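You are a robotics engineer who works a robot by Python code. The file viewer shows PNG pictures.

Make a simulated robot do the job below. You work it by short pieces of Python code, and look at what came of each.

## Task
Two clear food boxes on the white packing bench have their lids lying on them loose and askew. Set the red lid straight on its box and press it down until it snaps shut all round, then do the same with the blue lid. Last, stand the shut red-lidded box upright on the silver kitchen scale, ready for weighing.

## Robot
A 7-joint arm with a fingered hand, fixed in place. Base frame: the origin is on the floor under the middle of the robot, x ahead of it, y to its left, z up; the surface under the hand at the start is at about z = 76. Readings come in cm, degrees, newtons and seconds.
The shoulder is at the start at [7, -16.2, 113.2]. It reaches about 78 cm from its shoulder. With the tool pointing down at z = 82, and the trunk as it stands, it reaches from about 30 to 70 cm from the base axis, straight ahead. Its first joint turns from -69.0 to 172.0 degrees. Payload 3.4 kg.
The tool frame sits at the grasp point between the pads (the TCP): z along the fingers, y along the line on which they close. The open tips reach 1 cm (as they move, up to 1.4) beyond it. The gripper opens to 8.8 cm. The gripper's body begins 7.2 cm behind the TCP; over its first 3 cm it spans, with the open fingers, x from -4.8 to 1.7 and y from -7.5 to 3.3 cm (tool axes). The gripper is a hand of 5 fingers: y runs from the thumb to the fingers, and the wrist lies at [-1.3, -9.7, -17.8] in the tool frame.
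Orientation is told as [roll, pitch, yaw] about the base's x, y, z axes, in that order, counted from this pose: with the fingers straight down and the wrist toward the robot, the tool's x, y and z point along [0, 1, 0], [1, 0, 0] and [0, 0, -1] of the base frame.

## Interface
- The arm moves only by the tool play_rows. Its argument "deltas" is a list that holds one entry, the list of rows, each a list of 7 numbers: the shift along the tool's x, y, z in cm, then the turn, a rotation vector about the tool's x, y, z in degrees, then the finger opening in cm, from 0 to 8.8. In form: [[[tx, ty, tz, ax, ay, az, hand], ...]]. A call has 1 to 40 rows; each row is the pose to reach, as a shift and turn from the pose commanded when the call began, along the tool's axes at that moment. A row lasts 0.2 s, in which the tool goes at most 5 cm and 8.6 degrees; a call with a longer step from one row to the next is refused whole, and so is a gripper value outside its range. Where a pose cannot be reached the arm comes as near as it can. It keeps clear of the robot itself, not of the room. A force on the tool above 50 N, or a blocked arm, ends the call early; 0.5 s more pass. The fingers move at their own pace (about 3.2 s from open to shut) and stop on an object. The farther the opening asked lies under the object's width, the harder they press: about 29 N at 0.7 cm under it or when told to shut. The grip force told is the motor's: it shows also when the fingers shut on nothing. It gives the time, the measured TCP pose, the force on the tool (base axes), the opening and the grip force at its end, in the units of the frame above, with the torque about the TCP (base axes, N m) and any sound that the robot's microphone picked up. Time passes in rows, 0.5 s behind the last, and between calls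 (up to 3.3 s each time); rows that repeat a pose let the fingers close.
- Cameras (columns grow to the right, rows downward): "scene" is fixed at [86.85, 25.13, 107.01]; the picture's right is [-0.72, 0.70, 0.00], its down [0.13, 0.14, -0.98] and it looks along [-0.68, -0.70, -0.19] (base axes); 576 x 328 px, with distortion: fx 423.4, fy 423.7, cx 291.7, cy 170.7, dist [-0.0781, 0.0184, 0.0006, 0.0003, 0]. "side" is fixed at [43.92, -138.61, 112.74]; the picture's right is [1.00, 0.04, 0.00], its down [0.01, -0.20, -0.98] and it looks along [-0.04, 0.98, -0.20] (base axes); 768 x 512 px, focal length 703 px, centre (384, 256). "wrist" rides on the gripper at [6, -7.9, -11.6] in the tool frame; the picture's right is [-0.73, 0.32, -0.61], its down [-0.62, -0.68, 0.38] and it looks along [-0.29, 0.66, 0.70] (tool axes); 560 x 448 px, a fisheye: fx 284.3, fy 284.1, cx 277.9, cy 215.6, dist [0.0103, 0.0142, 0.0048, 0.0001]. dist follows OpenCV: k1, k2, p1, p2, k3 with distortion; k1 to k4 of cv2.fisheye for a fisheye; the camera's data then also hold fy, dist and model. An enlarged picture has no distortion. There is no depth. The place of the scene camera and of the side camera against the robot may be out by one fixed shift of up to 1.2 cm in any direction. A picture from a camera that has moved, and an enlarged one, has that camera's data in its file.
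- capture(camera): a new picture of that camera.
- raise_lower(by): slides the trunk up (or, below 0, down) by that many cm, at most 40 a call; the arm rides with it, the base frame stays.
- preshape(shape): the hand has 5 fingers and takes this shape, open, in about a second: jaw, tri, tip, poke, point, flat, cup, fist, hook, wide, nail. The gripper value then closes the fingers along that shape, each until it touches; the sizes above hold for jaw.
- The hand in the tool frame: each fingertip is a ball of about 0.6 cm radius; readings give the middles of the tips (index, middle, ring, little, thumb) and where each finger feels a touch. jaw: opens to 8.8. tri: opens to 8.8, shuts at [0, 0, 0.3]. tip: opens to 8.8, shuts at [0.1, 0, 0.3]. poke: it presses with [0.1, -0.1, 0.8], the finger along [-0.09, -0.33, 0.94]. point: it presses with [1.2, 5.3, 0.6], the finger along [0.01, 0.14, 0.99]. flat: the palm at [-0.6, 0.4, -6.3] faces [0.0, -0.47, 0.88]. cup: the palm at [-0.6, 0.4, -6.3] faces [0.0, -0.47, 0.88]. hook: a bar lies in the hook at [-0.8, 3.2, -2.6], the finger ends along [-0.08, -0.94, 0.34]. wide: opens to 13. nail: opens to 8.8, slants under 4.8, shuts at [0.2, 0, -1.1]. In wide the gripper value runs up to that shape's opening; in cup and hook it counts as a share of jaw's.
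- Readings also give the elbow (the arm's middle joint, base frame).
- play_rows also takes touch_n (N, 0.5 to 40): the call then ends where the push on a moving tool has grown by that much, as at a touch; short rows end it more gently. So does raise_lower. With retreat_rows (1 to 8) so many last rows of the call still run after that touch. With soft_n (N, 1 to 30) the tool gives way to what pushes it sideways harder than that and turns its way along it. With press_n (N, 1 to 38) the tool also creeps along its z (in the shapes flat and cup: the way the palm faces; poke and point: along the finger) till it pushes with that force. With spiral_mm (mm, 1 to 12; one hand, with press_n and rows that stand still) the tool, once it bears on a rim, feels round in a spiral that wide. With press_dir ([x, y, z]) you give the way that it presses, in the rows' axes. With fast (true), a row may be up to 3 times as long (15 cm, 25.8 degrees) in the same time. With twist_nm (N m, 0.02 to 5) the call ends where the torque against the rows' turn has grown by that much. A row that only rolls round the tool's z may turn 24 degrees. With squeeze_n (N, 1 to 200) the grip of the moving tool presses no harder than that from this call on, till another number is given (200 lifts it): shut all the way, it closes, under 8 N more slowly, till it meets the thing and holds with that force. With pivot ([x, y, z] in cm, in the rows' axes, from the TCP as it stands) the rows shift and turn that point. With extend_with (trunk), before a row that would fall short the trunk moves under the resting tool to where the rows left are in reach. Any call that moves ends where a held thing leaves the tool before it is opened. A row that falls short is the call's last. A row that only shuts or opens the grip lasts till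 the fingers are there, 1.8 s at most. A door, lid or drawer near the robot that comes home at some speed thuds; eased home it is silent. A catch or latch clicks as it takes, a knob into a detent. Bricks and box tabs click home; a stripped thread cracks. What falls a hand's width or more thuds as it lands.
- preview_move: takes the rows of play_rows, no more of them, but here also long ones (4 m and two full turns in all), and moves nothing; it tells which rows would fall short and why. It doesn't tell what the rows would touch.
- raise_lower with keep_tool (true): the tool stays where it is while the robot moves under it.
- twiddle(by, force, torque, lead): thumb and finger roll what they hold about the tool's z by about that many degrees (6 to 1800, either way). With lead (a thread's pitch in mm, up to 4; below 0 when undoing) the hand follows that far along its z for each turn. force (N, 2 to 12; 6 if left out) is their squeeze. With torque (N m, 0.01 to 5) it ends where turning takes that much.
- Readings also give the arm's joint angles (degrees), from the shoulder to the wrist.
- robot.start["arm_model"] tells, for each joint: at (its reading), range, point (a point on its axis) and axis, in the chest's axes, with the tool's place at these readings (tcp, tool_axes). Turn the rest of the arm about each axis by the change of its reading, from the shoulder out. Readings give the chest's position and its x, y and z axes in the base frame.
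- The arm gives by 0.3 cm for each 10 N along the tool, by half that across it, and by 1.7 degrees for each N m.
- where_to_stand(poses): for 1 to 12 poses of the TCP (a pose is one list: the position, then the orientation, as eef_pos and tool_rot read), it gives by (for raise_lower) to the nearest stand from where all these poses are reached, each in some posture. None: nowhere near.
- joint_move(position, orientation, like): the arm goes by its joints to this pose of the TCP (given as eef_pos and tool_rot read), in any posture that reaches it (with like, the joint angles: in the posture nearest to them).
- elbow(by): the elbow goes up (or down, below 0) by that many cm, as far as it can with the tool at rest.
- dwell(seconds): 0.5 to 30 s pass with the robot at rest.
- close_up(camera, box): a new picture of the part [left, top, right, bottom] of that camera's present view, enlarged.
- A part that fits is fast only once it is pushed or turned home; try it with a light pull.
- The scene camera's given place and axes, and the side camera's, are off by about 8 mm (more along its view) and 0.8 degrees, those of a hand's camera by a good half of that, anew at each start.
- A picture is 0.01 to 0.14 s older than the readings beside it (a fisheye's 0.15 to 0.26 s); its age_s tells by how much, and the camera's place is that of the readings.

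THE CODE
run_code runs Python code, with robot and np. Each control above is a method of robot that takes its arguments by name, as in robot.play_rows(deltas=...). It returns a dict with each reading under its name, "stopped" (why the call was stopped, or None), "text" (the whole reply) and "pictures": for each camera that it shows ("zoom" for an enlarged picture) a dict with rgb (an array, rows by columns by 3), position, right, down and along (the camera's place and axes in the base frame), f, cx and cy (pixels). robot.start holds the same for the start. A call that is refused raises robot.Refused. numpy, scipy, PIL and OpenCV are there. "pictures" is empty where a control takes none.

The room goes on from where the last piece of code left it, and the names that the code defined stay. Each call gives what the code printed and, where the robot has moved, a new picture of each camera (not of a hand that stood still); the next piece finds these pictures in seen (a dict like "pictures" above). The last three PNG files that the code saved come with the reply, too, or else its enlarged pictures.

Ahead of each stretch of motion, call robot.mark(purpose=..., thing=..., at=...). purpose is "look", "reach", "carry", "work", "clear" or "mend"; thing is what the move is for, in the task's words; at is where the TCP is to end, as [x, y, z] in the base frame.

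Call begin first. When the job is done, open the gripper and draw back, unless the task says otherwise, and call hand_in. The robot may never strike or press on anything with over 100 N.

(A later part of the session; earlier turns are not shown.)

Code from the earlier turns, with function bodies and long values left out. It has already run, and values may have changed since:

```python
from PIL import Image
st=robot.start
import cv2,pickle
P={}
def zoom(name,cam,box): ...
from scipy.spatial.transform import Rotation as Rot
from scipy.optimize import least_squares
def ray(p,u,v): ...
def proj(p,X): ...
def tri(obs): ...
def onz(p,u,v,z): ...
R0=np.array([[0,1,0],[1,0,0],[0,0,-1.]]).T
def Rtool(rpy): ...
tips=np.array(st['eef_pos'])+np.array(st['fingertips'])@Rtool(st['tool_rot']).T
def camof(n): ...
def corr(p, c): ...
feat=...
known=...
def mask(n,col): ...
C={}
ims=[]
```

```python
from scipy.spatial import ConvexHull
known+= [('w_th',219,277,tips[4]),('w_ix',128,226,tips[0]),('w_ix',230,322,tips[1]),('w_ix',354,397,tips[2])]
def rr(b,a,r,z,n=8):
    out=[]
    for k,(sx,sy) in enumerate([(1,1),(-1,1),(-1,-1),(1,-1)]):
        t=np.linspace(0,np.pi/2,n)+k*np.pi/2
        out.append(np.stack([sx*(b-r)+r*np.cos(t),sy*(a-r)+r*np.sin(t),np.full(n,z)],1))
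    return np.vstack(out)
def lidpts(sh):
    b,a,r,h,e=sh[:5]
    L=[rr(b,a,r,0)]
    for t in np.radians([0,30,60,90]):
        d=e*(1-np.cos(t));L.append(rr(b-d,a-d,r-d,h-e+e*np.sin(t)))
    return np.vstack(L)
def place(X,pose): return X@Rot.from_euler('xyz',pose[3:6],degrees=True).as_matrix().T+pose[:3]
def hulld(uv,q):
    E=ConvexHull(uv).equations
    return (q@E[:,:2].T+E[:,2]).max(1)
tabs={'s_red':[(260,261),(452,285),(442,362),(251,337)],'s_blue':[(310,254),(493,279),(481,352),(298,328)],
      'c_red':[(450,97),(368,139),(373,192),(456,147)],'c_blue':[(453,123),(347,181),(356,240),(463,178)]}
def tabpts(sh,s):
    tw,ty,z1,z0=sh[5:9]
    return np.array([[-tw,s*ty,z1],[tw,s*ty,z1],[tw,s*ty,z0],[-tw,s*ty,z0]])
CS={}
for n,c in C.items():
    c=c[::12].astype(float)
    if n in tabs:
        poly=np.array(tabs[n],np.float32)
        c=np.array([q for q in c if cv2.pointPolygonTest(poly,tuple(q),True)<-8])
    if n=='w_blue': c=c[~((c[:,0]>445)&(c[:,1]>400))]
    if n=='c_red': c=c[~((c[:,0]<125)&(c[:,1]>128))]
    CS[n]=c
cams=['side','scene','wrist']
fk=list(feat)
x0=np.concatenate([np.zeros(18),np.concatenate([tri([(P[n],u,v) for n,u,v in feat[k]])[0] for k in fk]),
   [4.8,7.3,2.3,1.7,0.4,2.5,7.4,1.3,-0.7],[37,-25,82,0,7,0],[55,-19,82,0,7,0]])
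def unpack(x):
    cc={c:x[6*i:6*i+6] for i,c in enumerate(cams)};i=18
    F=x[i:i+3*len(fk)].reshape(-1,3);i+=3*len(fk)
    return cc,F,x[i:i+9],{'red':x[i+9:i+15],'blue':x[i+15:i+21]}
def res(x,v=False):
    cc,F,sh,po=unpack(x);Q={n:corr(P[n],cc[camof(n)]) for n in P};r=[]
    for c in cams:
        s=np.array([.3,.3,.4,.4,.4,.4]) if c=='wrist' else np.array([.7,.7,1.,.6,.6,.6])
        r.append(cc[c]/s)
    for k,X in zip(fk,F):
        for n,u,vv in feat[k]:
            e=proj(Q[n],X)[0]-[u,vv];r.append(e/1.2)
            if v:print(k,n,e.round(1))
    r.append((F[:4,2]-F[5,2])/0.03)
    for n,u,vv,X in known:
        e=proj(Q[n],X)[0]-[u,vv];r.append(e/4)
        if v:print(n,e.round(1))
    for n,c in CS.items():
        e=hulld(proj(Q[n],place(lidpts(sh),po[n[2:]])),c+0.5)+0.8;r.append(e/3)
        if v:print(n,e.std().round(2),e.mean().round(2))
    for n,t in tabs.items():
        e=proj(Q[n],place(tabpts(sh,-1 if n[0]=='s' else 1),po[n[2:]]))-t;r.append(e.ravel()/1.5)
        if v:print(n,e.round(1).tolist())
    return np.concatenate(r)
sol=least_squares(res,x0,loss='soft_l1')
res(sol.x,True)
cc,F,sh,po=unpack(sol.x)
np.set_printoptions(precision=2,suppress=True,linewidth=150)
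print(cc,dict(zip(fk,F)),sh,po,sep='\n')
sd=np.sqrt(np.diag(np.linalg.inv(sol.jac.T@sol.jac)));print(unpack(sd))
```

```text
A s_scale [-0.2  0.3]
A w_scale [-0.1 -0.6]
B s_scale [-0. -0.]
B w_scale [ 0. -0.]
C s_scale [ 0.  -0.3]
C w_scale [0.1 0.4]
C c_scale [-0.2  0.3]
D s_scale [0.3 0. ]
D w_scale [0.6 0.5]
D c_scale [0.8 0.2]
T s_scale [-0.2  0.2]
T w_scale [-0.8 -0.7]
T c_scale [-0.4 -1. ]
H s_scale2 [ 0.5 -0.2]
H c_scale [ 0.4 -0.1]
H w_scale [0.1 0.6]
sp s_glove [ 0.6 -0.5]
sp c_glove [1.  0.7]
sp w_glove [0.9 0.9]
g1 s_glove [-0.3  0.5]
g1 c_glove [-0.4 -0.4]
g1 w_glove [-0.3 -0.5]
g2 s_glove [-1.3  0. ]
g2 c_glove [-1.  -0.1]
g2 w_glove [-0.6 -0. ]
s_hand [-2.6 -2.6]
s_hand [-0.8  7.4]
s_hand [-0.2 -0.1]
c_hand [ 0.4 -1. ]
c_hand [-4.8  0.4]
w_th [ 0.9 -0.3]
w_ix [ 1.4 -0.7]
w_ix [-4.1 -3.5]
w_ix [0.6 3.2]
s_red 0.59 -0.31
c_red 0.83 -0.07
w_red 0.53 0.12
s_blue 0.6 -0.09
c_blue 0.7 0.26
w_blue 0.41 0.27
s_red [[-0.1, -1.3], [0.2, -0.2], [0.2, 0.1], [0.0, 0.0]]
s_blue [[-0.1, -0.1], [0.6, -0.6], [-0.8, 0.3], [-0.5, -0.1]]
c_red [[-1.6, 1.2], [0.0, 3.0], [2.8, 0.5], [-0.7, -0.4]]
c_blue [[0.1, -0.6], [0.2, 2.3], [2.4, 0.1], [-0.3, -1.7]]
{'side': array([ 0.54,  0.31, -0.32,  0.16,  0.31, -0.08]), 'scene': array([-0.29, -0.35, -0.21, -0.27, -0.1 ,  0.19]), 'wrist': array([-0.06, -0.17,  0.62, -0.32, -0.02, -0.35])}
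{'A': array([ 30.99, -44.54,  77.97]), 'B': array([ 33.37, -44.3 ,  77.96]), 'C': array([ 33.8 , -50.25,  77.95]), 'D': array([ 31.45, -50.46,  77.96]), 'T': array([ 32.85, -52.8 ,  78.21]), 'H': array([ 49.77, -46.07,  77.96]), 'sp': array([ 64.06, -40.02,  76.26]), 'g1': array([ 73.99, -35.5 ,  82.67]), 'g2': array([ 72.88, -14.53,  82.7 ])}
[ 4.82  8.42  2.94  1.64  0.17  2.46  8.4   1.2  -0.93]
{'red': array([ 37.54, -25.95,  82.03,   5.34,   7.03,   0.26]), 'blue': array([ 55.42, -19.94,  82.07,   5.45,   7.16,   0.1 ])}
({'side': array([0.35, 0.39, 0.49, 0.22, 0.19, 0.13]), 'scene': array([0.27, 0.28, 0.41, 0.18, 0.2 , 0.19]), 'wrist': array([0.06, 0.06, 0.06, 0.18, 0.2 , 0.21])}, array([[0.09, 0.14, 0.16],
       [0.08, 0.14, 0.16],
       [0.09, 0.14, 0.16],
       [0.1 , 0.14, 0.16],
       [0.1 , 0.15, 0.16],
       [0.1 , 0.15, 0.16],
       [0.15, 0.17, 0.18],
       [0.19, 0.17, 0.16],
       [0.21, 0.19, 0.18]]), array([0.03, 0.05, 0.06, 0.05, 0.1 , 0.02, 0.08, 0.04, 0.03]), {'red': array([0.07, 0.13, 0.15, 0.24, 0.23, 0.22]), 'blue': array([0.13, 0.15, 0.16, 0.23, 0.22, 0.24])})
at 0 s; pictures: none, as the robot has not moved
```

```python
def Qc(n): return corr(P[n],cc[camof(n)])
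CC=cc;SH=sh.copy();PO={k:v.copy() for k,v in po.items()}
bp={ # name: (part, pts)
's_red':{'rim':[(168,255),(170,240)],'body':[(190,290),(197,360),(206,440),(489,335),(483,390),(477,440),(240,471),(290,475),(340,474),(420,473),(460,462)]},
'c_red':{'rim':[(483,143),(478,131),(462,122),(478,158),(440,173),(400,188)],'body':[(139,150),(145,190),(468,175),(455,265),(360,310),(400,299),(440,281),(300,291),(255,271)]},
'w_red':{'rim':[(18,232),(25,207),(30,260),(100,296),(200,346),(300,396),(330,406),(42,194)]},
's_blue':{'rim':[(181,150),(188,200),(197,250),(190,135)],'body':[(204,300),(209,340),(228,432),(499,325),(487,430),(260,457),(310,462),(370,461),(440,459),(475,450)]},
'c_blue':{'rim':[(498,168),(490,150),(472,139),(492,185),(450,206),(400,229)],'body':[(133,175),(146,262),(160,288),(200,312),(482,205),(468,305)]},
'w_blue':{'rim':[(83,220),(89,197),(110,183),(92,246)],'body':[(112,275),(120,305),(135,327),(200,376),(280,436),(340,477),(370,485),(400,476)]},
}
def boxpts(bs,part):
    rb,ra,rr_,zt,th,bb,ba,br,tap,zb=bs
    if part=='rim': return np.vstack([rr(rb,ra,rr_,zt),rr(rb,ra,rr_,zt-th)])
    return np.vstack([rr(bb-.1,ba-.1,br-.1,zb),rr(bb,ba,br,zb+.15),rr(bb+tap,ba+tap,br+tap,zt)])
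def bpose(p): return np.array([p[0],p[1],0,0,0,p[2]])
def resb(x,v=False):
    bs=x[:10];pp={'red':x[10:13],'blue':x[13:16]};r=[]
    for n,d in bp.items():
        for part,pts in d.items():
            e=hulld(proj(Qc(n),place(boxpts(bs,part),bpose(pp[n[2:]]))),np.array(pts,float));r.append(e)
            if v:print(n,part,e)
    r.append([(bs[4]-.3)/.1,(bs[9]-76.15)/.2])
    return np.concatenate(r)
sb=least_squares(resb,[4.5,8.1,2.6,82,.3,3.6,7,2,.5,76.1,36.5,-25,0,54.4,-19,0],loss='soft_l1')
resb(sb.x,True);print(sb.x);print(np.sqrt(np.diag(np.linalg.inv(sb.jac.T@sb.jac))))
BS=sb.x[:10];BP={'red':sb.x[10:13],'blue':sb.x[13:16]}
def over(n,col,s=2,lid=None,box=None):
    im=cv2.resize(P[n]['rgb'],None,fx=s,fy=s,interpolation=cv2.INTER_CUBIC)
    q=Qc(n);b=bpose(BP[col] if box is None else box)
    L=[(place(rr(*BS[:4]),b),(0,255,0)),(place(rr(*BS[5:8],BS[9]),b),(0,255,255))]
    if lid is not None: L+=[(place(rr(*SH[:3],0),lid),(255,255,0)),(place(rr(*SH[:4]),lid),(255,255,0))]
    for X,c in L: cv2.polylines(im,[(proj(q,X)*s*8).round().astype(np.int32)],True,c,1,cv2.LINE_AA,3)
    return im
for col in('red','blue'):
    a=over('s_'+col,col,1.5)[:,200:950];b=over('c_'+col,col,2);c=over('w_'+col,col,1.5)
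    can=np.zeros((840+652,1600,3),np.uint8);can[:768,:750]=a;can[:840,750:1590]=c;can[840:,:1152]=b
    Image.fromarray(can).save('ov_'+col+'.png')
```

```text
s_red rim [ 1.57 -0.4 ]
s_red body [-1.71 -0.43  0.04  0.15  0.26 -0.17  2.47  1.93  0.28 -0.14 -1.33]
c_red rim [ 0.05  0.26  0.94  2.01  0.52 -0.02]
c_red body [ 0.06 -0.8   1.1  -0.05 -0.29 -1.92 -0.95 -2.   -2.28]
w_red rim [-0.66  1.71 -0.31 -1.65 -0.56  0.52 -0.09 -0.62]
s_blue rim [-0.29  0.7   0.83  0.58]
s_blue body [ 0.76  0.03 -2.36 -2.58  0.49  1.74  1.32 -0.49 -2.01 -1.56]
c_blue rim [-0.26 -1.47 -1.05  0.37 -1.37 -1.65]
c_blue body [ 1.22 11.54 24.68 22.05  0.93 -2.28]
w_blue rim [-0.39  0.14  0.38  0.48]
w_blue body [ 0.62  0.99 -1.11 -0.05  1.94  0.61 -0.22 -0.11]
[  4.49   8.06   2.61  82.07   0.32   3.6    7.14   2.1    0.59  76.24  36.91 -24.89   0.33  54.76 -18.89   0.11]
[0.02 0.04 0.08 0.03 0.05 0.02 0.05 0.1  0.04 0.02 0.02 0.03 0.2  0.01 0.03 0.17]
at 0 s; pictures: ov_red.png, ov_blue.png
```

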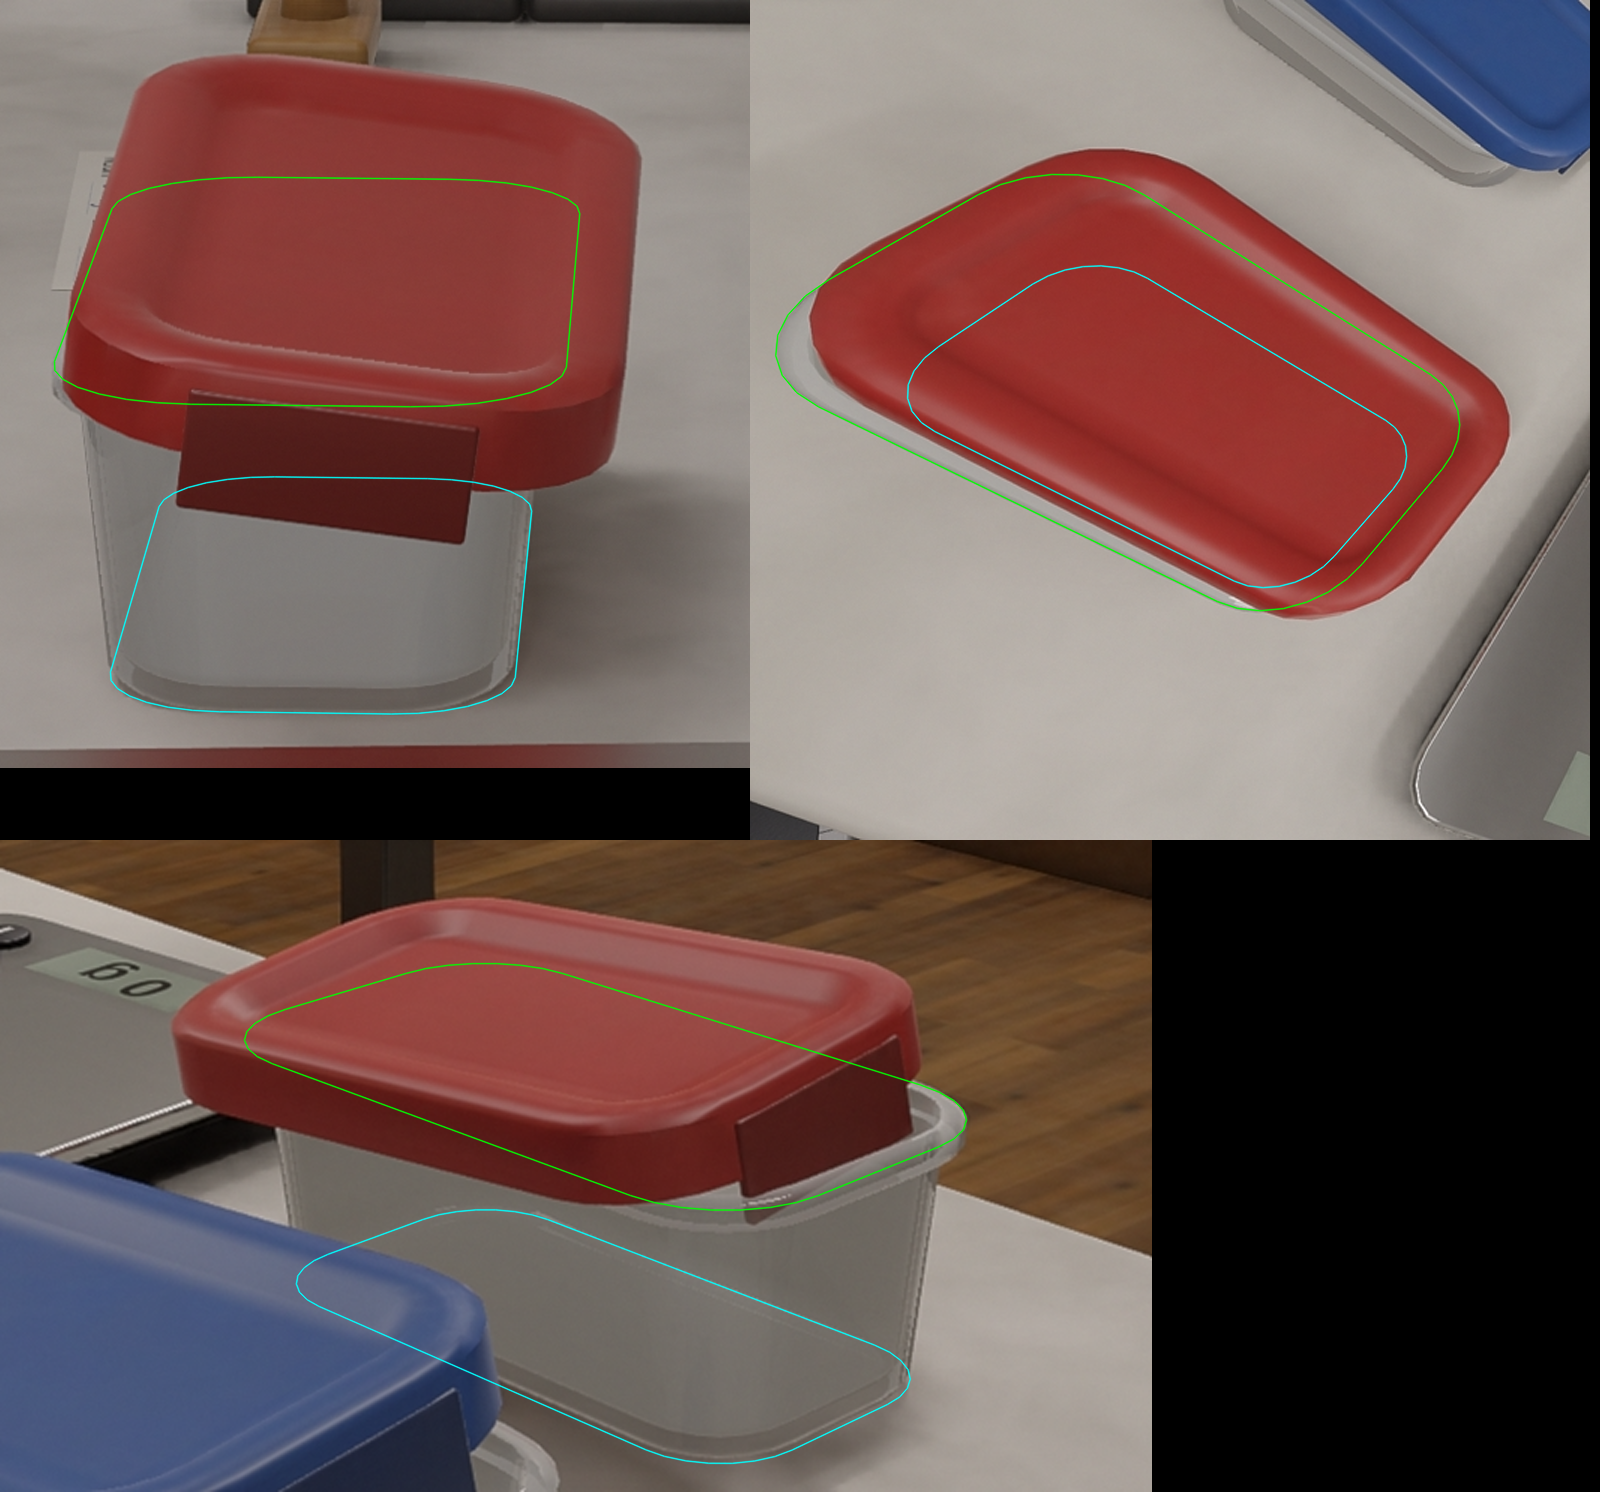

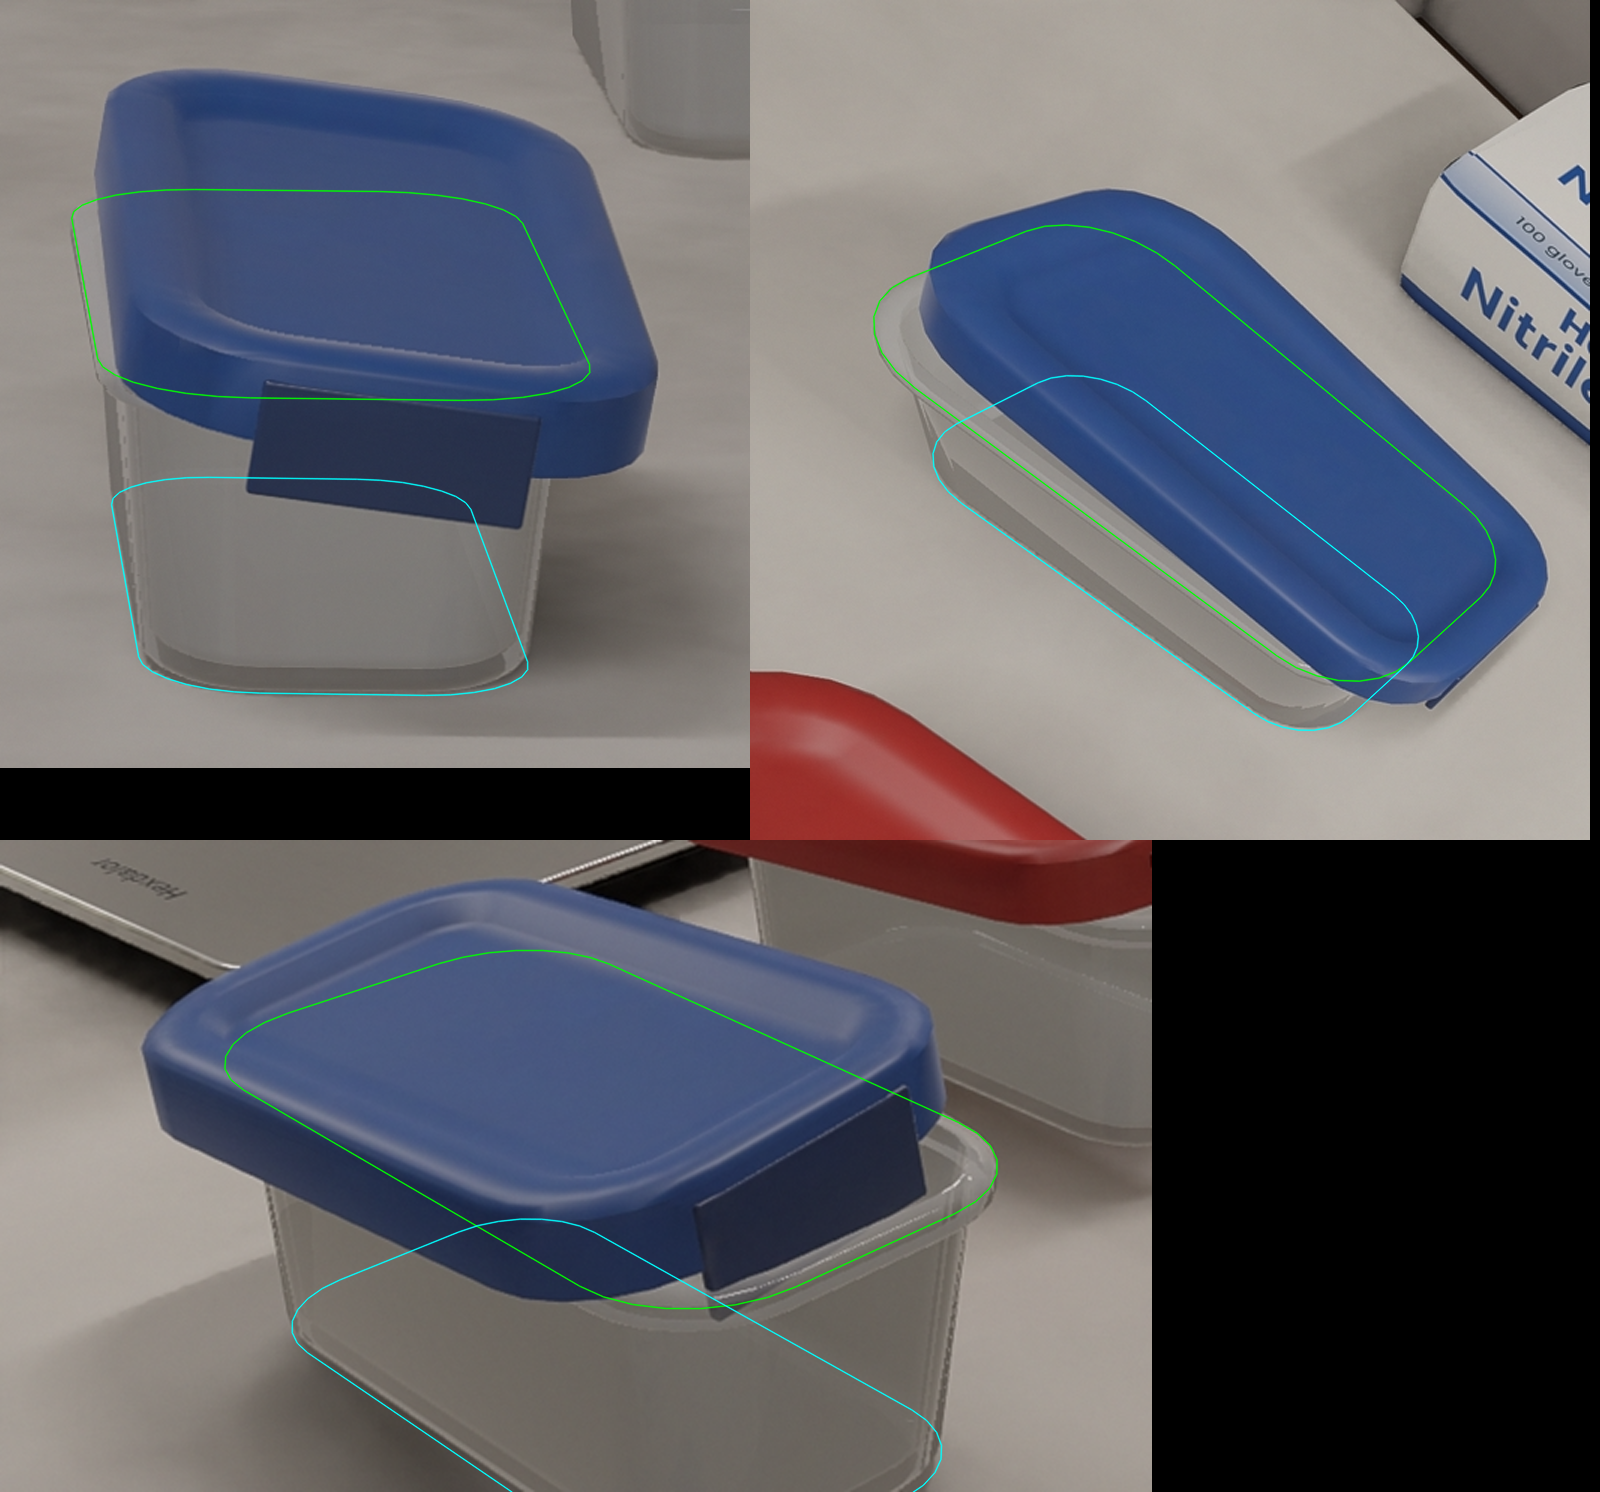

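```python
from scipy.spatial.transform import Slerp
last=dict(robot.start)
def show(r):
    global last
    last=r
    print(r['text'])
    return r
def cur(): return np.array(last['eef_pos'],float),Rtool(last['tool_rot'])
def torows(poses,base=None):
    p0,Ra=base if base is not None else cur()
    return [[*(Ra.T@(np.array(p)-p0)).round(3).tolist(),*Rot.from_matrix(Ra.T@R).as_rotvec(degrees=True).round(3).tolist(),round(float(g),2)] for p,R,g in poses]
def bez(pts,t):
    pts=[np.array(p,float) for p in pts]
    while len(pts)>1: pts=[a*(1-t)+b*t for a,b in zip(pts,pts[1:])]
    return pts[0]
def ease(t): return 0.5-0.5*np.cos(np.pi*np.clip(t,0,1))
def curve(pts,Ra,Rb,ga,gb,n,rspan=(0,0.8),gspan=(0,0.7)):
    ts=np.linspace(0,1,200);X=np.array([bez(pts,t) for t in ts]);s=np.r_[0,np.cumsum(np.linalg.norm(np.diff(X,axis=0),axis=1))];s/=max(s[-1],1e-9)
    sl=Slerp([0,1],Rot.from_matrix([Ra,Rb]));out=[]
    for i in range(1,n+1):
        u=i/n;t=np.interp(ease(u),s,ts)
        out.append((bez(pts,t),sl(ease((u-rspan[0])/(rspan[1]-rspan[0]))).as_matrix(),ga+(gb-ga)*np.clip((u-gspan[0])/(gspan[1]-gspan[0]),0,1)))
    return out
def rpy(R): return Rot.from_matrix(R@R0.T).as_euler('xyz',degrees=True)
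def grasp_pose(pose):
    return place(np.array([[0,0.3,0.9]]),pose)[0],Rtool(pose[3:])
gp,gR=grasp_pose(PO['red']);print(gp)
p0,Ra=cur()
path=curve([p0,gp-gR[:,2]*16,gp-gR[:,2]*9,gp],Ra,gR,8.8,8.8,14)
print(robot.preview_move(deltas=[torows(path)])['text'])
gb,gRb=grasp_pose(PO['blue'])
print(robot.where_to_stand(poses=[[*gp,*rpy(gR)],[*gb,*rpy(gRb)],[36.9,-24.9,82,0,0,0],[36.9,-18,87,0,0,0],[54.8,-12,82,0,0,0],[43,-46.5,84,0,0,5],[40,-35,90,0,0,0]])['text'])
for u,v in [(20,330),(55,175),(120,163),(610,158),(668,178),(722,318),(660,338),(80,343)]: print(onz(Qc('s_scale2'),u,v,77.96))
```

```text
[ 37.66 -25.74  82.95]
every row is in reach
fingertips at the last pose, as now bent (base frame): [[42.6, -25.2, 82.3], [42.7, -26.6, 82.1], [42.7, -28.0, 82.2], [42.7, -29.4, 83.7], [32.8, -25.7, 83.6]]
by: -20.0
[ 30.57 -54.94  77.96]
[ 29.58 -40.68  77.96]
[ 31.73 -39.28  77.96]
[ 49.36 -37.93  77.96]
[ 51.32 -40.01  77.96]
[ 52.19 -53.01  77.96]
[ 50.17 -54.7   77.96]
[ 32.55 -55.88  77.96]
at 0 s; pictures: scene, wrist, side
```

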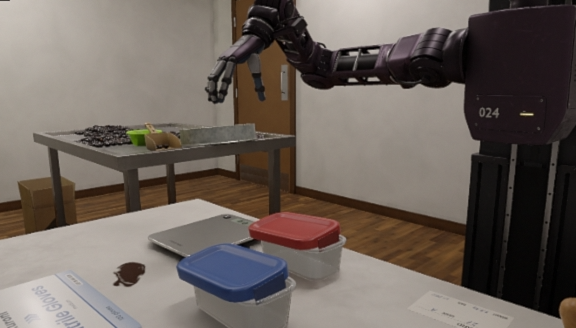

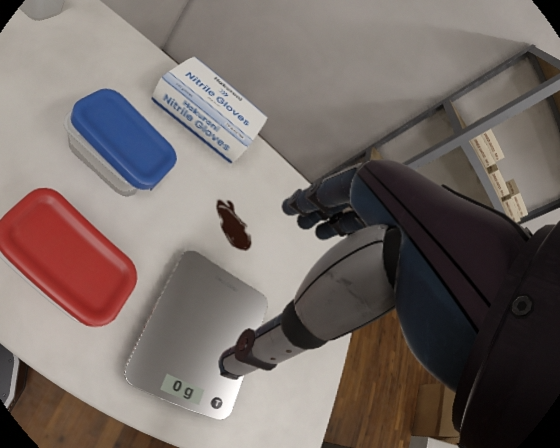

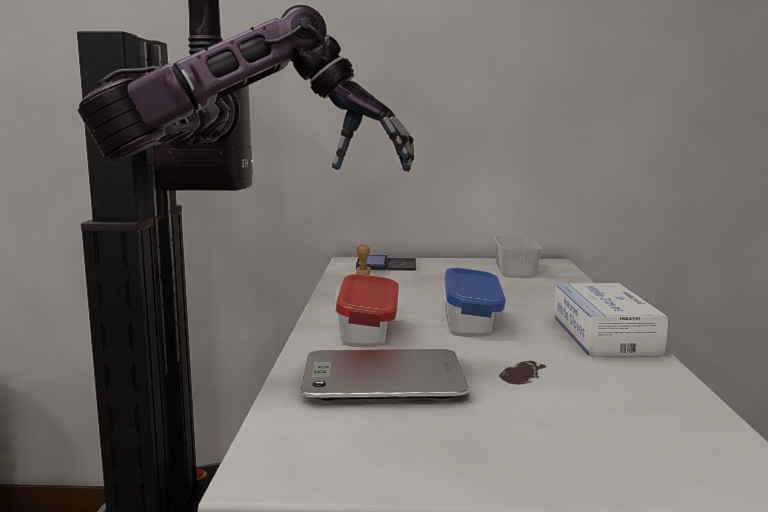

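```python
for q in [[*gp,*rpy(gR)],[*gb,*rpy(gRb)],[36.9,-24.9,82,0,0,0],[36.9,-18,87,0,0,0],[36.9,-18,83,0,0,0],[36.9,-31,83,0,0,0],[54.8,-12,82,0,0,0],[43,-46.5,84,0,0,5],[40,-35,90,0,0,0]]:
    q=[float(a) for a in q]
    print(np.array(q),robot.where_to_stand(poses=[q])['text'],'|',robot.preview_move(deltas=[torows([(q[:3],Rtool(q[3:]),8.8)])])['text'].split('\n')[0])
```

```text
[ 37.66 -25.74  82.95   5.34   7.03   0.26] by: 0.0 | every row is in reach
[ 55.53 -19.73  82.99   5.45   7.16   0.1 ] by: 0.0 | would fall short: row 1 (row 1: joint 1, 2 at its end (1 is at the shoulder); short by 0.9 cm and 0.0 degrees; another posture of the arm reaches the last pose; with extend_with the robot looks for a place from which the rows are in reach)
[ 36.9 -24.9  82.    0.    0.    0. ] by: 0.0 | every row is in reach
[ 36.9 -18.   87.    0.    0.    0. ] by: 10.0 | would fall short: row 1 (row 1: joint 4 at its end (1 is at the shoulder); short by 9.5 cm and 0.0 degrees; the last pose is in reach with the trunk moved by 5.0 cm; with extend_with the robot looks for a place from which the rows are in reach)
[ 36.9 -18.   83.    0.    0.    0. ] by: 0.0 | would fall short: row 1 (row 1: joint 4 at its end (1 is at the shoulder); short by 8.7 cm and 0.0 degrees; another posture of the arm reaches the last pose; with extend_with the robot looks for a place from which the rows are in reach)
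[ 36.9 -31.   83.    0.    0.    0. ] by: 0.0 | every row is in reach
[ 54.8 -12.   82.    0.    0.    0. ] by: 0.0 | would fall short: row 1 (row 1: joint 1, 2 at its end (1 is at the shoulder); short by 5.3 cm and 0.0 degrees; another posture of the arm reaches the last pose; with extend_with the robot looks for a place from which the rows are in reach)
[ 43.  -46.5  84.    0.    0.    5. ] by: 0.0 | every row is in reach
[ 40. -35.  90.   0.   0.   0.] by: 0.0 | every row is in reach
at 0 s; pictures: scene, wrist, side
```

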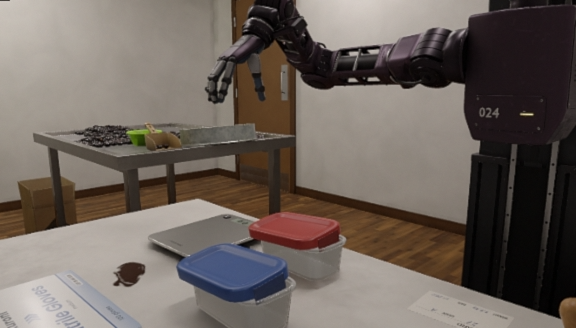

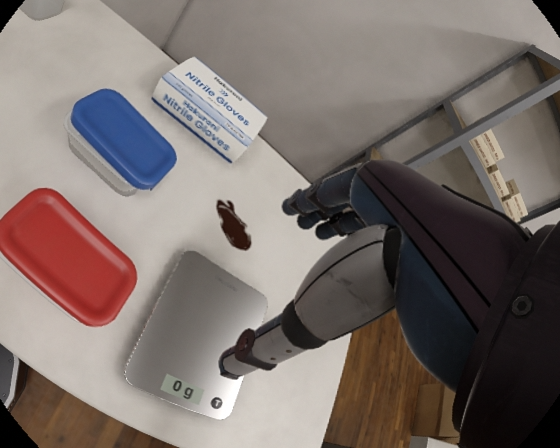

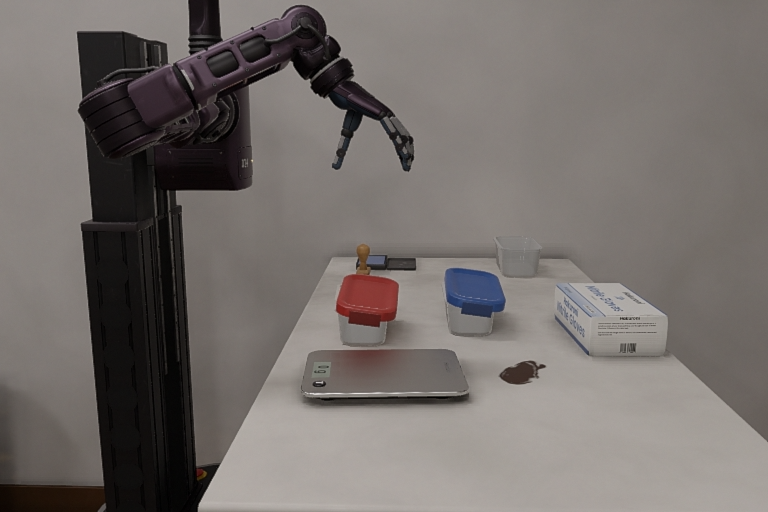

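```python
AM=robot.start['arm_model'];at=np.array(AM['at']);rg=np.array(AM['range']);pt=np.array(AM['point']);ax=np.array(AM['axis']);ax/=np.linalg.norm(ax,axis=1)[:,None]
def fkin(q):
    R=np.eye(3);t=np.zeros(3);el=None
    for i in range(7):
        if i==3: el=R@pt[3]+t
        Ri=cv2.Rodrigues(ax[i]*np.radians(q[i]-at[i]))[0]
        t=t+R@(pt[i]-Ri@pt[i]);R=R@Ri
    return R@np.array(AM['tcp'])+t,R@np.array(AM['tool_axes']).T,el
ch=np.array(robot.start['chest position'])
def ik(p,R,dz,q0=at):
    def f(q):
        a,B,_=fkin(q);m=np.minimum(q-rg[:,0],rg[:,1]-q)
        return np.r_[(a+ch+[0,0,dz]-p)*10,Rot.from_matrix(B@R.T).as_rotvec(degrees=True)*5,np.exp(-m/15)]
    s=least_squares(f,q0);q=s.x
    return q,np.minimum(q-rg[:,0],rg[:,1]-q).min(),fkin(q)[2]+ch+[0,0,dz]
for dz in(-20,-10,0,8):
    print('dz',dz)
    for q in [[*gp,*rpy(gR)],[*gb,*rpy(gRb)],[36.9,-24.9,84,0,0,0],[36.9,-19,84,0,0,0],[36.9,-19,84,0,0,30],[54.8,-19,82,0,0,0],[54.8,-13,82,0,0,0],[54.8,-13,82,0,0,30],[43,-46.5,84,0,0,5]]:
        j,m,el=ik(np.array(q[:3]),Rtool(q[3:]),dz);print(np.array(q).round(0),j.round(0),round(m,1),el.round(0))
```

```text
dz -20
[ 38. -26.  83.   5.   7.   0.] [  1. 117.   3. 134.  92. -50.  54.] 9.5 [  9. -44. 108.]
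[ 56. -20.  83.   5.   7.   0.] [-50. 135.  47.  96.  98. -50.  48.] 11.5 [ 26. -36. 107.]
[ 37. -25.  84.   0.   0.   0.] [  5. 119.   3. 143.  80. -52.  65.] 1.4 [  8. -43. 108.]
[ 37. -19.  84.   0.   0.   0.] [-14. 124.  26. 147.  77. -56.  83.] -2.5 [ 14. -41. 110.]
[ 37. -19.  84.   0.   0.  30.] [ -9. 113.  20. 140.  93. -46.  33.] 4.1 [ 12. -44. 106.]
[ 55. -19.  82.   0.   0.   0.] [-50. 135.  46. 106.  79. -50.  64.] 12.3 [ 26. -37. 107.]
[ 55. -13.  82.   0.   0.   0.] [-55. 141.  55. 107.  76. -56.  73.] 5.7 [ 29. -34. 107.]
[ 55. -13.  82.   0.   0.  30.] [-53. 138.  50. 101.  99. -38.  25.] 9.1 [ 28. -35. 106.]
[ 43. -46.  84.   0.   0.   5.] [-37.  87.  57.  95.  91. -73.  -2.] 8.5 [  9. -47.  93.]
dz -10
[ 38. -26.  83.   5.   7.   0.] [-18. 111.   2. 137.  63. -44.  70.] 6.7 [ 13. -45. 113.]
[ 56. -20.  83.   5.   7.   0.] [-58. 139.  37.  98.  86. -35.  61.] 8.1 [ 29. -35. 114.]
[ 37. -25.  84.   0.   0.   0.] [-17. 114.  -0. 146.  45. -49.  85.] -1.9 [ 13. -44. 114.]
[ 37. -19.  84.   0.   0.   0.] [-37. 125.  22. 150.  42. -57. 104.] -6.1 [ 20. -41. 116.]
[ 37. -19.  84.   0.   0.  30.] [-30. 112.  16. 143.  58. -37.  53.] 0.9 [ 15. -45. 113.]
[ 55. -19.  82.   0.   0.   0.] [-58. 139.  36. 107.  60. -39.  83.] 7.7 [ 29. -35. 114.]
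[ 55. -13.  82.   0.   0.   0.] [-63. 145.  44. 108.  59. -46.  90.] 1.5 [ 32. -32. 114.]
[ 55. -13.  82.   0.   0.  30.] [  97.   49. -106.  102.   73.  -45.   33.] 36.1 [ 29. -38. 105.]
[ 43. -46.  84.   0.   0.   5.] [-33.  82.  38.  98.  85. -58.  -3.] 22.9 [  7. -47. 100.]
dz 0
[ 38. -26.  83.   5.   7.   0.] [-49. 119.   6. 132.  24. -35. 104.] 12.3 [ 20. -43. 121.]
[ 56. -20.  83.   5.   7.   0.] [  86.   50. -107.   94.   62.  -47.   60.] 33.8 [ 29. -38. 111.]
[ 37. -25.  84.   0.   0.   0.] [-51. 120.   6. 140.  10. -49. 114.] 4.1 [ 21. -43. 121.]
[ 37. -19.  84.   0.   0.   0.] [-61. 136.  16. 144.  12. -60. 129.] 0.3 [ 28. -37. 122.]
[ 37. -19.  84.   0.   0.  30.] [ 69.  78. -97. 137.  39. -46.  47.] 6.7 [ 15. -46. 110.]
[ 55. -19.  82.   0.   0.   0.] [  84.   50. -109.  101.   42.  -51.   75.] 30.2 [ 29. -38. 110.]
[ 55. -13.  82.   0.   0.   0.] [  88.   40. -114.  102.   41.  -55.   85.] 26.3 [ 32. -34. 111.]
[ 55. -13.  82.   0.   0.  30.] [  78.   47. -100.   96.   59.  -40.   34.] 41.4 [ 30. -37. 108.]
[ 43. -46.  84.   0.   0.   5.] [ 21.  90. -45.  93.  91. -29.  -3.] 50.6 [  9. -47. 112.]
dz 8
[ 38. -26.  83.   5.   7.   0.] [-70. 134.   5. 122.  -9. -36. 144.] -4.2 [ 28. -38. 126.]
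[ 56. -20.  83.   5.   7.   0.] [  71.   46. -101.   85.   53.  -42.   60.] 39.3 [ 29. -36. 113.]
[ 37. -25.  84.   0.   0.   0.] [-72. 136.   5. 129. -11. -54. 143.] -6.3 [ 29. -37. 125.]
[ 37. -19.  84.   0.   0.   0.] [-77. 148.  12. 133.  -2. -63. 147.] -11.4 [ 33. -32. 124.]
[ 37. -19.  84.   0.   0.  30.] [-73. 140.   7. 127. -26. -40. 133.] -6.8 [ 31. -36. 126.]
[ 55. -19.  82.   0.   0.   0.] [  69.   46. -103.   92.   32.  -46.   76.] 35.0 [ 29. -36. 112.]
[ 55. -13.  82.   0.   0.   0.] [-84. 160.  28.  92.  27. -35. 127.] -17.6 [ 37. -25. 122.]
[ 55. -13.  82.   0.   0.  30.] [ 64.  42. -94.  86.  52. -34.  31.] 46.9 [ 29. -35. 110.]
[ 43. -46.  84.   0.   0.   5.] [-66. 117.   0.  84.  79.  13.  33.] -0.3 [ 21. -44. 124.]
at 0 s; pictures: none, as the robot has not moved
```

```python
qn=np.array([60,60,-85,120,30,-45,70.])
pre=gp-gR[:,2]*8
for dz in(0,6,12,18):
    print('dz',dz)
    for q in [[*pre,*rpy(gR)],[*gp,*rpy(gR)],[*gb,*rpy(gRb)],[36.9,-24.9,82,0,0,0],[36.9,-24.9,87,0,0,0],[36.9,-19,85,0,0,0],[54.8,-19,82,0,0,0],[54.8,-13,82,0,0,0],[43,-46.5,84,0,0,5]]:
        j,m,el=ik(np.array(q[:3]),Rtool(q[3:]),dz,qn);print(np.array(q).round(0),j.round(0),round(m,1),el.round(0))
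    j,m,el=ik(pre,gR,dz,qn)
    print([ (fkin(at+(j-at)*t)[0]+ch+[0,0,dz]).round(0).tolist() for t in np.linspace(0,1,7)])
```

```text
dz 0
[ 39. -26.  91.   5.   7.   0.] [  97.   86. -106.  134.   62.  -60.   57.] 10.0 [ 12. -47. 113.]
[ 38. -26.  83.   5.   7.   0.] [  73.   83. -100.  132.   43.  -52.   67.] 12.3 [ 13. -46. 111.]
[ 56. -20.  83.   5.   7.   0.] [  86.   50. -107.   94.   62.  -47.   60.] 33.8 [ 29. -38. 111.]
[ 37. -25.  82.   0.   0.   0.] [  68.   81. -103.  138.   22.  -58.   80.] 6.4 [ 14. -46. 110.]
[ 37. -25.  87.   0.   0.   0.] [  83.   85. -106.  143.   34.  -62.   74.] 1.4 [ 12. -47. 112.]
[ 37. -19.  85.   0.   0.   0.] [  92.   68. -123.  145.   25.  -70.   94.] -0.7 [ 21. -44. 112.]
[ 55. -19.  82.   0.   0.   0.] [  84.   50. -109.  101.   42.  -51.   75.] 30.2 [ 29. -38. 110.]
[ 55. -13.  82.   0.   0.   0.] [  88.   40. -114.  102.   41.  -55.   85.] 26.3 [ 32. -34. 111.]
[ 43. -46.  84.   0.   0.   5.] [ 21.  90. -45.  93.  91. -29.  -3.] 50.6 [  9. -47. 112.]
[[39.0, -38.0, 106.0], [40.0, -36.0, 103.0], [41.0, -33.0, 100.0], [41.0, -30.0, 97.0], [41.0, -28.0, 95.0], [40.0, -27.0, 93.0], [39.0, -26.0, 91.0]]
dz 6
[ 39. -26.  91.   5.   7.   0.] [  78.   83. -101.  131.   49.  -53.   63.] 13.3 [ 13. -47. 118.]
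[ 38. -26.  83.   5.   7.   0.] [ 58.  78. -96. 125.  31. -46.  73.] 19.2 [ 15. -46. 114.]
[ 56. -20.  83.   5.   7.   0.] [  75.   47. -103.   88.   55.  -43.   61.] 37.8 [ 29. -37. 113.]
[ 37. -25.  82.   0.   0.   0.] [ 52.  76. -97. 129.  11. -54.  85.] 14.6 [ 15. -45. 113.]
[ 37. -25.  87.   0.   0.   0.] [  65.   80. -102.  136.   20.  -57.   81.] 7.6 [ 14. -46. 115.]
[ 37. -19.  85.   0.   0.   0.] [  73.   66. -116.  137.   13.  -68.   96.] 6.7 [ 21. -43. 114.]
[ 55. -19.  82.   0.   0.   0.] [  73.   47. -105.   94.   34.  -47.   76.] 33.7 [ 29. -37. 112.]
[ 55. -13.  82.   0.   0.   0.] [  77.   38. -110.   95.   33.  -52.   86.] 28.9 [ 32. -33. 112.]
[ 43. -46.  84.   0.   0.   5.] [ 37.  85. -68.  87.  91. -22.  -6.] 56.9 [ 11. -47. 115.]
[[39.0, -38.0, 112.0], [41.0, -36.0, 107.0], [42.0, -34.0, 104.0], [42.0, -31.0, 100.0], [42.0, -29.0, 97.0], [41.0, -27.0, 94.0], [39.0, -26.0, 91.0]]
dz 12
[ 39. -26.  91.   5.   7.   0.] [ 63.  79. -96. 125.  37. -46.  69.] 19.3 [ 14. -46. 121.]
[ 38. -26.  83.   5.   7.   0.] [ 45.  72. -91. 116.  22. -41.  78.] 28.5 [ 16. -45. 117.]
[ 56. -20.  83.   5.   7.   0.] [ 64.  43. -97.  78.  50. -39.  58.] 42.5 [ 29. -35. 114.]
[ 37. -25.  82.   0.   0.   0.] [ 34.  69. -84. 119.   3. -50.  86.] 24.9 [ 15. -44. 114.]
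[ 37. -25.  87.   0.   0.   0.] [ 49.  75. -95. 128.   9. -53.  86.] 16.1 [ 15. -45. 118.]
[ 37. -19.  85.   0.   0.   0.] [  54.   63. -105.  128.    5.  -64.   95.] 16.3 [ 20. -42. 115.]
[ 55. -19.  82.   0.   0.   0.] [ 61.  43. -98.  85.  28. -43.  75.] 38.2 [ 28. -35. 113.]
[ 55. -13.  82.   0.   0.   0.] [  65.   35. -104.   85.   26.  -48.   84.] 32.9 [ 31. -32. 113.]
[ 43. -46.  84.   0.   0.   5.] [ 27.  77. -63.  78.  95. -17. -14.] 63.7 [ 13. -46. 117.]
[[39.0, -38.0, 118.0], [41.0, -37.0, 112.0], [42.0, -36.0, 107.0], [43.0, -33.0, 103.0], [42.0, -30.0, 98.0], [41.0, -28.0, 94.0], [39.0, -26.0, 91.0]]
dz 18
[ 39. -26.  91.   5.   7.   0.] [ 50.  73. -92. 116.  27. -41.  74.] 27.7 [ 16. -45. 124.]
[ 38. -26.  83.   5.   7.   0.] [ 34.  65. -85. 104.  15. -36.  79.] 39.8 [ 16. -43. 118.]
[ 56. -20.  83.   5.   7.   0.] [ 55.  37. -91.  65.  49. -33.  52.] 48.2 [ 28. -33. 116.]
[ 37. -25.  82.   0.   0.   0.] [ 10.  59. -60. 107.  -0. -44.  76.] 37.2 [ 12. -42. 114.]
[ 37. -25.  87.   0.   0.   0.] [ 30.  68. -81. 117.   2. -49.  86.] 26.8 [ 14. -44. 119.]
[ 37. -19.  85.   0.   0.   0.] [ 16.  56. -65. 116.   0. -58.  77.] 23.1 [ 14. -40. 113.]
[ 55. -19.  82.   0.   0.   0.] [ 51.  37. -90.  72.  23. -37.  72.] 44.5 [ 27. -33. 115.]
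[ 55. -13.  82.   0.   0.   0.] [ 54.  30. -96.  72.  20. -42.  80.] 38.7 [ 29. -29. 114.]
[ 43. -46.  84.   0.   0.   5.] [ 16.  65. -46.  65.  99. -20. -30.] 61.2 [ 13. -43. 117.]
[[39.0, -38.0, 124.0], [41.0, -39.0, 118.0], [42.0, -38.0, 111.0], [43.0, -35.0, 105.0], [43.0, -32.0, 100.0], [41.0, -29.0, 95.0], [39.0, -26.0, 91.0]]
at 0 s; pictures: none, as the robot has not moved
```

```python
robot.mark(purpose='reach',thing='red lid',at=gp.round(1).tolist())
show(robot.raise_lower(by=10))
show(robot.preshape(shape='wide'))
pre=gp-gR[:,2]*7.5
j,m,el=ik(pre,gR,10,qn)
show(robot.joint_move(position=pre.tolist(),orientation=rpy(gR).tolist(),like=j.tolist()))
```

```text
time: 1.8
eef_pos: [39.0, -38.43, 115.42]
tool_rot: [0.1, -0.1, 0.1]
ft_force: [0.7, 0.1, -0.5]
wrist_torque: [0.01, 0.0, 0.01]
opening: 8.77
grasp_force: 0.0
shape: jaw
fingertips: [[0.52, 4.9, 0.19], [-0.86, 4.98, 0.33], [-2.3, 4.97, -0.01], [-3.65, 4.74, -1.56], [0.04, -5.01, 0.07]]
joint angles: [-48.4, 83.4, 74.4, 119.8, 84.0, -80.7, 23.7]
elbow: [6.77, -47.18, 121.99]
trunk travel left (down, up): [-71.8, 22.2]
chest position: [0.05, -0.35, 123.13]
chest axes: [[1.0, 0.0, 0.0], [0.0, 1.0, 0.0027], [0.0, -0.0027, 1.0]]
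time: 2.7
eef_pos: [39.06, -38.4, 115.54]
tool_rot: [0.0, -0.1, 0.1]
ft_force: [0.3, 0.1, 0.0]
wrist_torque: [-0.01, 0.0, 0.01]
opening: 12.74
grasp_force: 0.1
shape: wide
fingertips: [[0.51, 6.96, -1.05], [-0.93, 7.03, -0.93], [-2.3, 6.79, -1.27], [-3.68, 6.09, -2.69], [-0.08, -7.01, -1.2]]
joint angles: [-48.4, 83.4, 74.4, 119.8, 84.0, -80.8, 23.7]
elbow: [6.77, -47.18, 121.99]
trunk travel left (down, up): [-71.8, 22.2]
chest position: [0.04, -0.32, 123.14]
chest axes: [[1.0, 0.0, 0.0001], [0.0, 1.0, 0.0025], [-0.0001, -0.0025, 1.0]]
time: 7.7
eef_pos: [38.64, -26.61, 90.47]
tool_rot: [5.5, 7.1, 0.2]
ft_force: [0.1, 0.8, 0.1]
wrist_torque: [0.02, -0.05, 0.01]
opening: 12.98
grasp_force: 0.1
shape: wide
fingertips: [[0.49, 7.05, -1.3], [-0.9, 7.09, -1.06], [-2.3, 7.09, -1.43], [-3.86, 6.58, -3.2], [-0.05, -7.09, -1.37]]
joint angles: [-65.0, 108.5, 25.4, 126.9, 31.7, -38.6, 86.6]
elbow: [17.94, -45.1, 125.64]
trunk travel left (down, up): [-71.8, 22.2]
chest position: [0.07, -0.3, 123.15]
chest axes: [[1.0, 0.0, -0.0002], [0.0, 1.0, 0.0023], [0.0002, -0.0023, 1.0]]
at 8 s; pictures: scene, wrist, side
```

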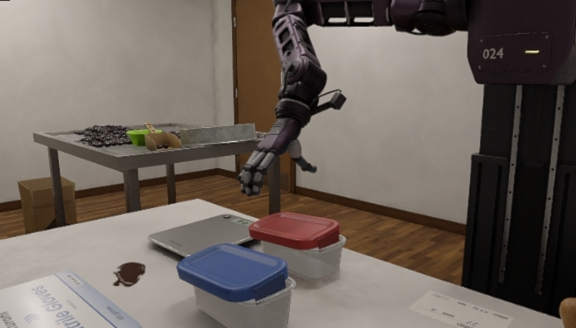

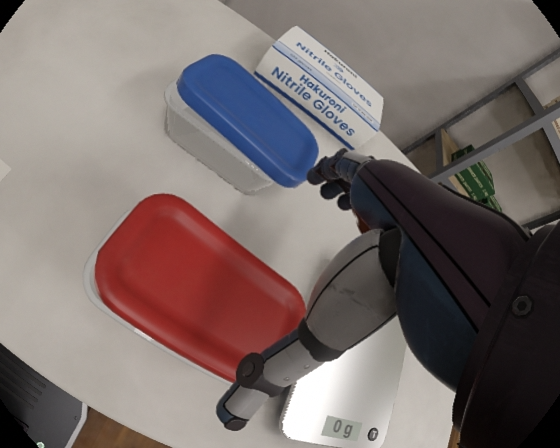

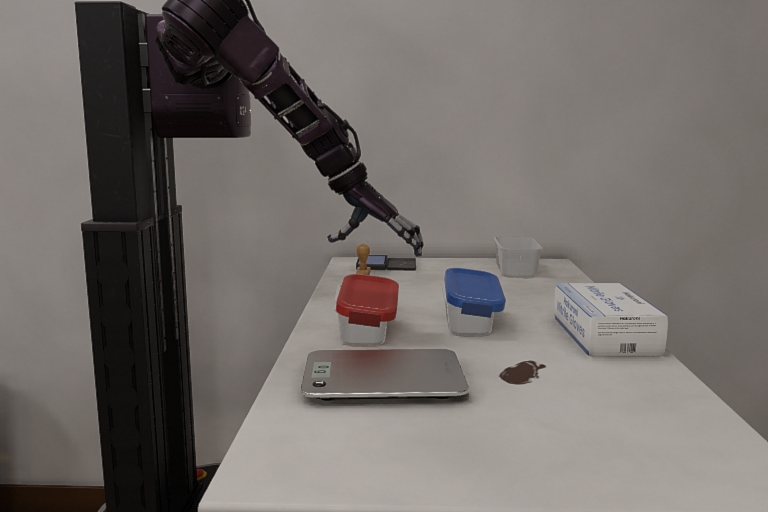

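```python
def tipsw(r=None):
    r=r or last
    return np.array(r['eef_pos'])+np.array(r['fingertips'])@Rtool(r['tool_rot']).T
def zq(name,cam,box):
    P[name]=robot.close_up(camera=cam,box=box)['pictures']['zoom'];return P[name]
def drawtips(im,n,s):
    q=Qc(n)
    for t in tipsw():
        d=t-q['position'];d/=np.linalg.norm(d);e1=np.cross(d,[0,0,1]);e1/=np.linalg.norm(e1);e2=np.cross(d,e1)
        a=np.linspace(0,2*np.pi,40)[:,None]
        cv2.polylines(im,[(proj(q,t+0.6*(np.cos(a)*e1+np.sin(a)*e2))*s).round().astype(np.int32)],True,(255,0,255),1)
    return im
zq('s1','side',[315,195,445,350]);zq('c1','scene',[225,140,355,285]);P['w1']=seen['wrist']
T1=tipsw()
for n,s in(('s1',2),('c1',2.5),('w1',2.5)):
    Image.fromarray(drawtips(over(n,'red',s,PO['red']),n,s)).save(n+'.png')
p0,Ra=cur();I=Rtool([0,0,0])
path=curve([p0,gp],Ra,gR,12,12,5)+curve([gp,[36.9,-24.6,85]],gR,I,12,12,3)+curve([[36.9,-24.6,85],[36.9,-24.6,81.5]],I,I,12,12,3)
print(robot.preview_move(deltas=[torows(path)])['text'])
path+=curve([[36.9,-24.6,81.5],[37,-24,92],gb+[0,0,10],gb],I,gRb,12,12,15)
print(robot.preview_move(deltas=[torows(path)])['text'])
```

```text
would fall short: row 3, 4, 5, 6, 7, 8, 9, 10, 11 (row 3: joint 1 at its end (1 is at the shoulder); short by 0.8 cm and 0.0 degrees; another posture of the arm reaches the last pose; with extend_with the robot looks for a place from which the rows are in reach)
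fingertips at the last pose, as now bent (base frame): [[43.8, -23.9, 82.7], [43.9, -25.3, 82.5], [43.9, -26.7, 82.8], [43.3, -28.3, 84.6], [29.7, -24.5, 82.8]]
would fall short: row 3, 4, 5, 6, 7, 8, 9, 10, 11, 12, 13, 14, 15, 20, 21, 22, 23, 24, 25, 26 (row 3: joint 1 at its end (1 is at the shoulder); short by 0.8 cm and 0.0 degrees; another posture of the arm reaches the last pose; with extend_with the robot looks for a place from which the rows are in reach)
fingertips at the last pose, as now bent (base frame): [[62.6, -19.1, 83.3], [62.6, -20.5, 83.0], [62.7, -21.9, 83.2], [62.3, -23.7, 84.9], [48.6, -19.7, 85.1]]
at 8 s; pictures: scene, wrist, side, s1.png, c1.png, w1.png
```

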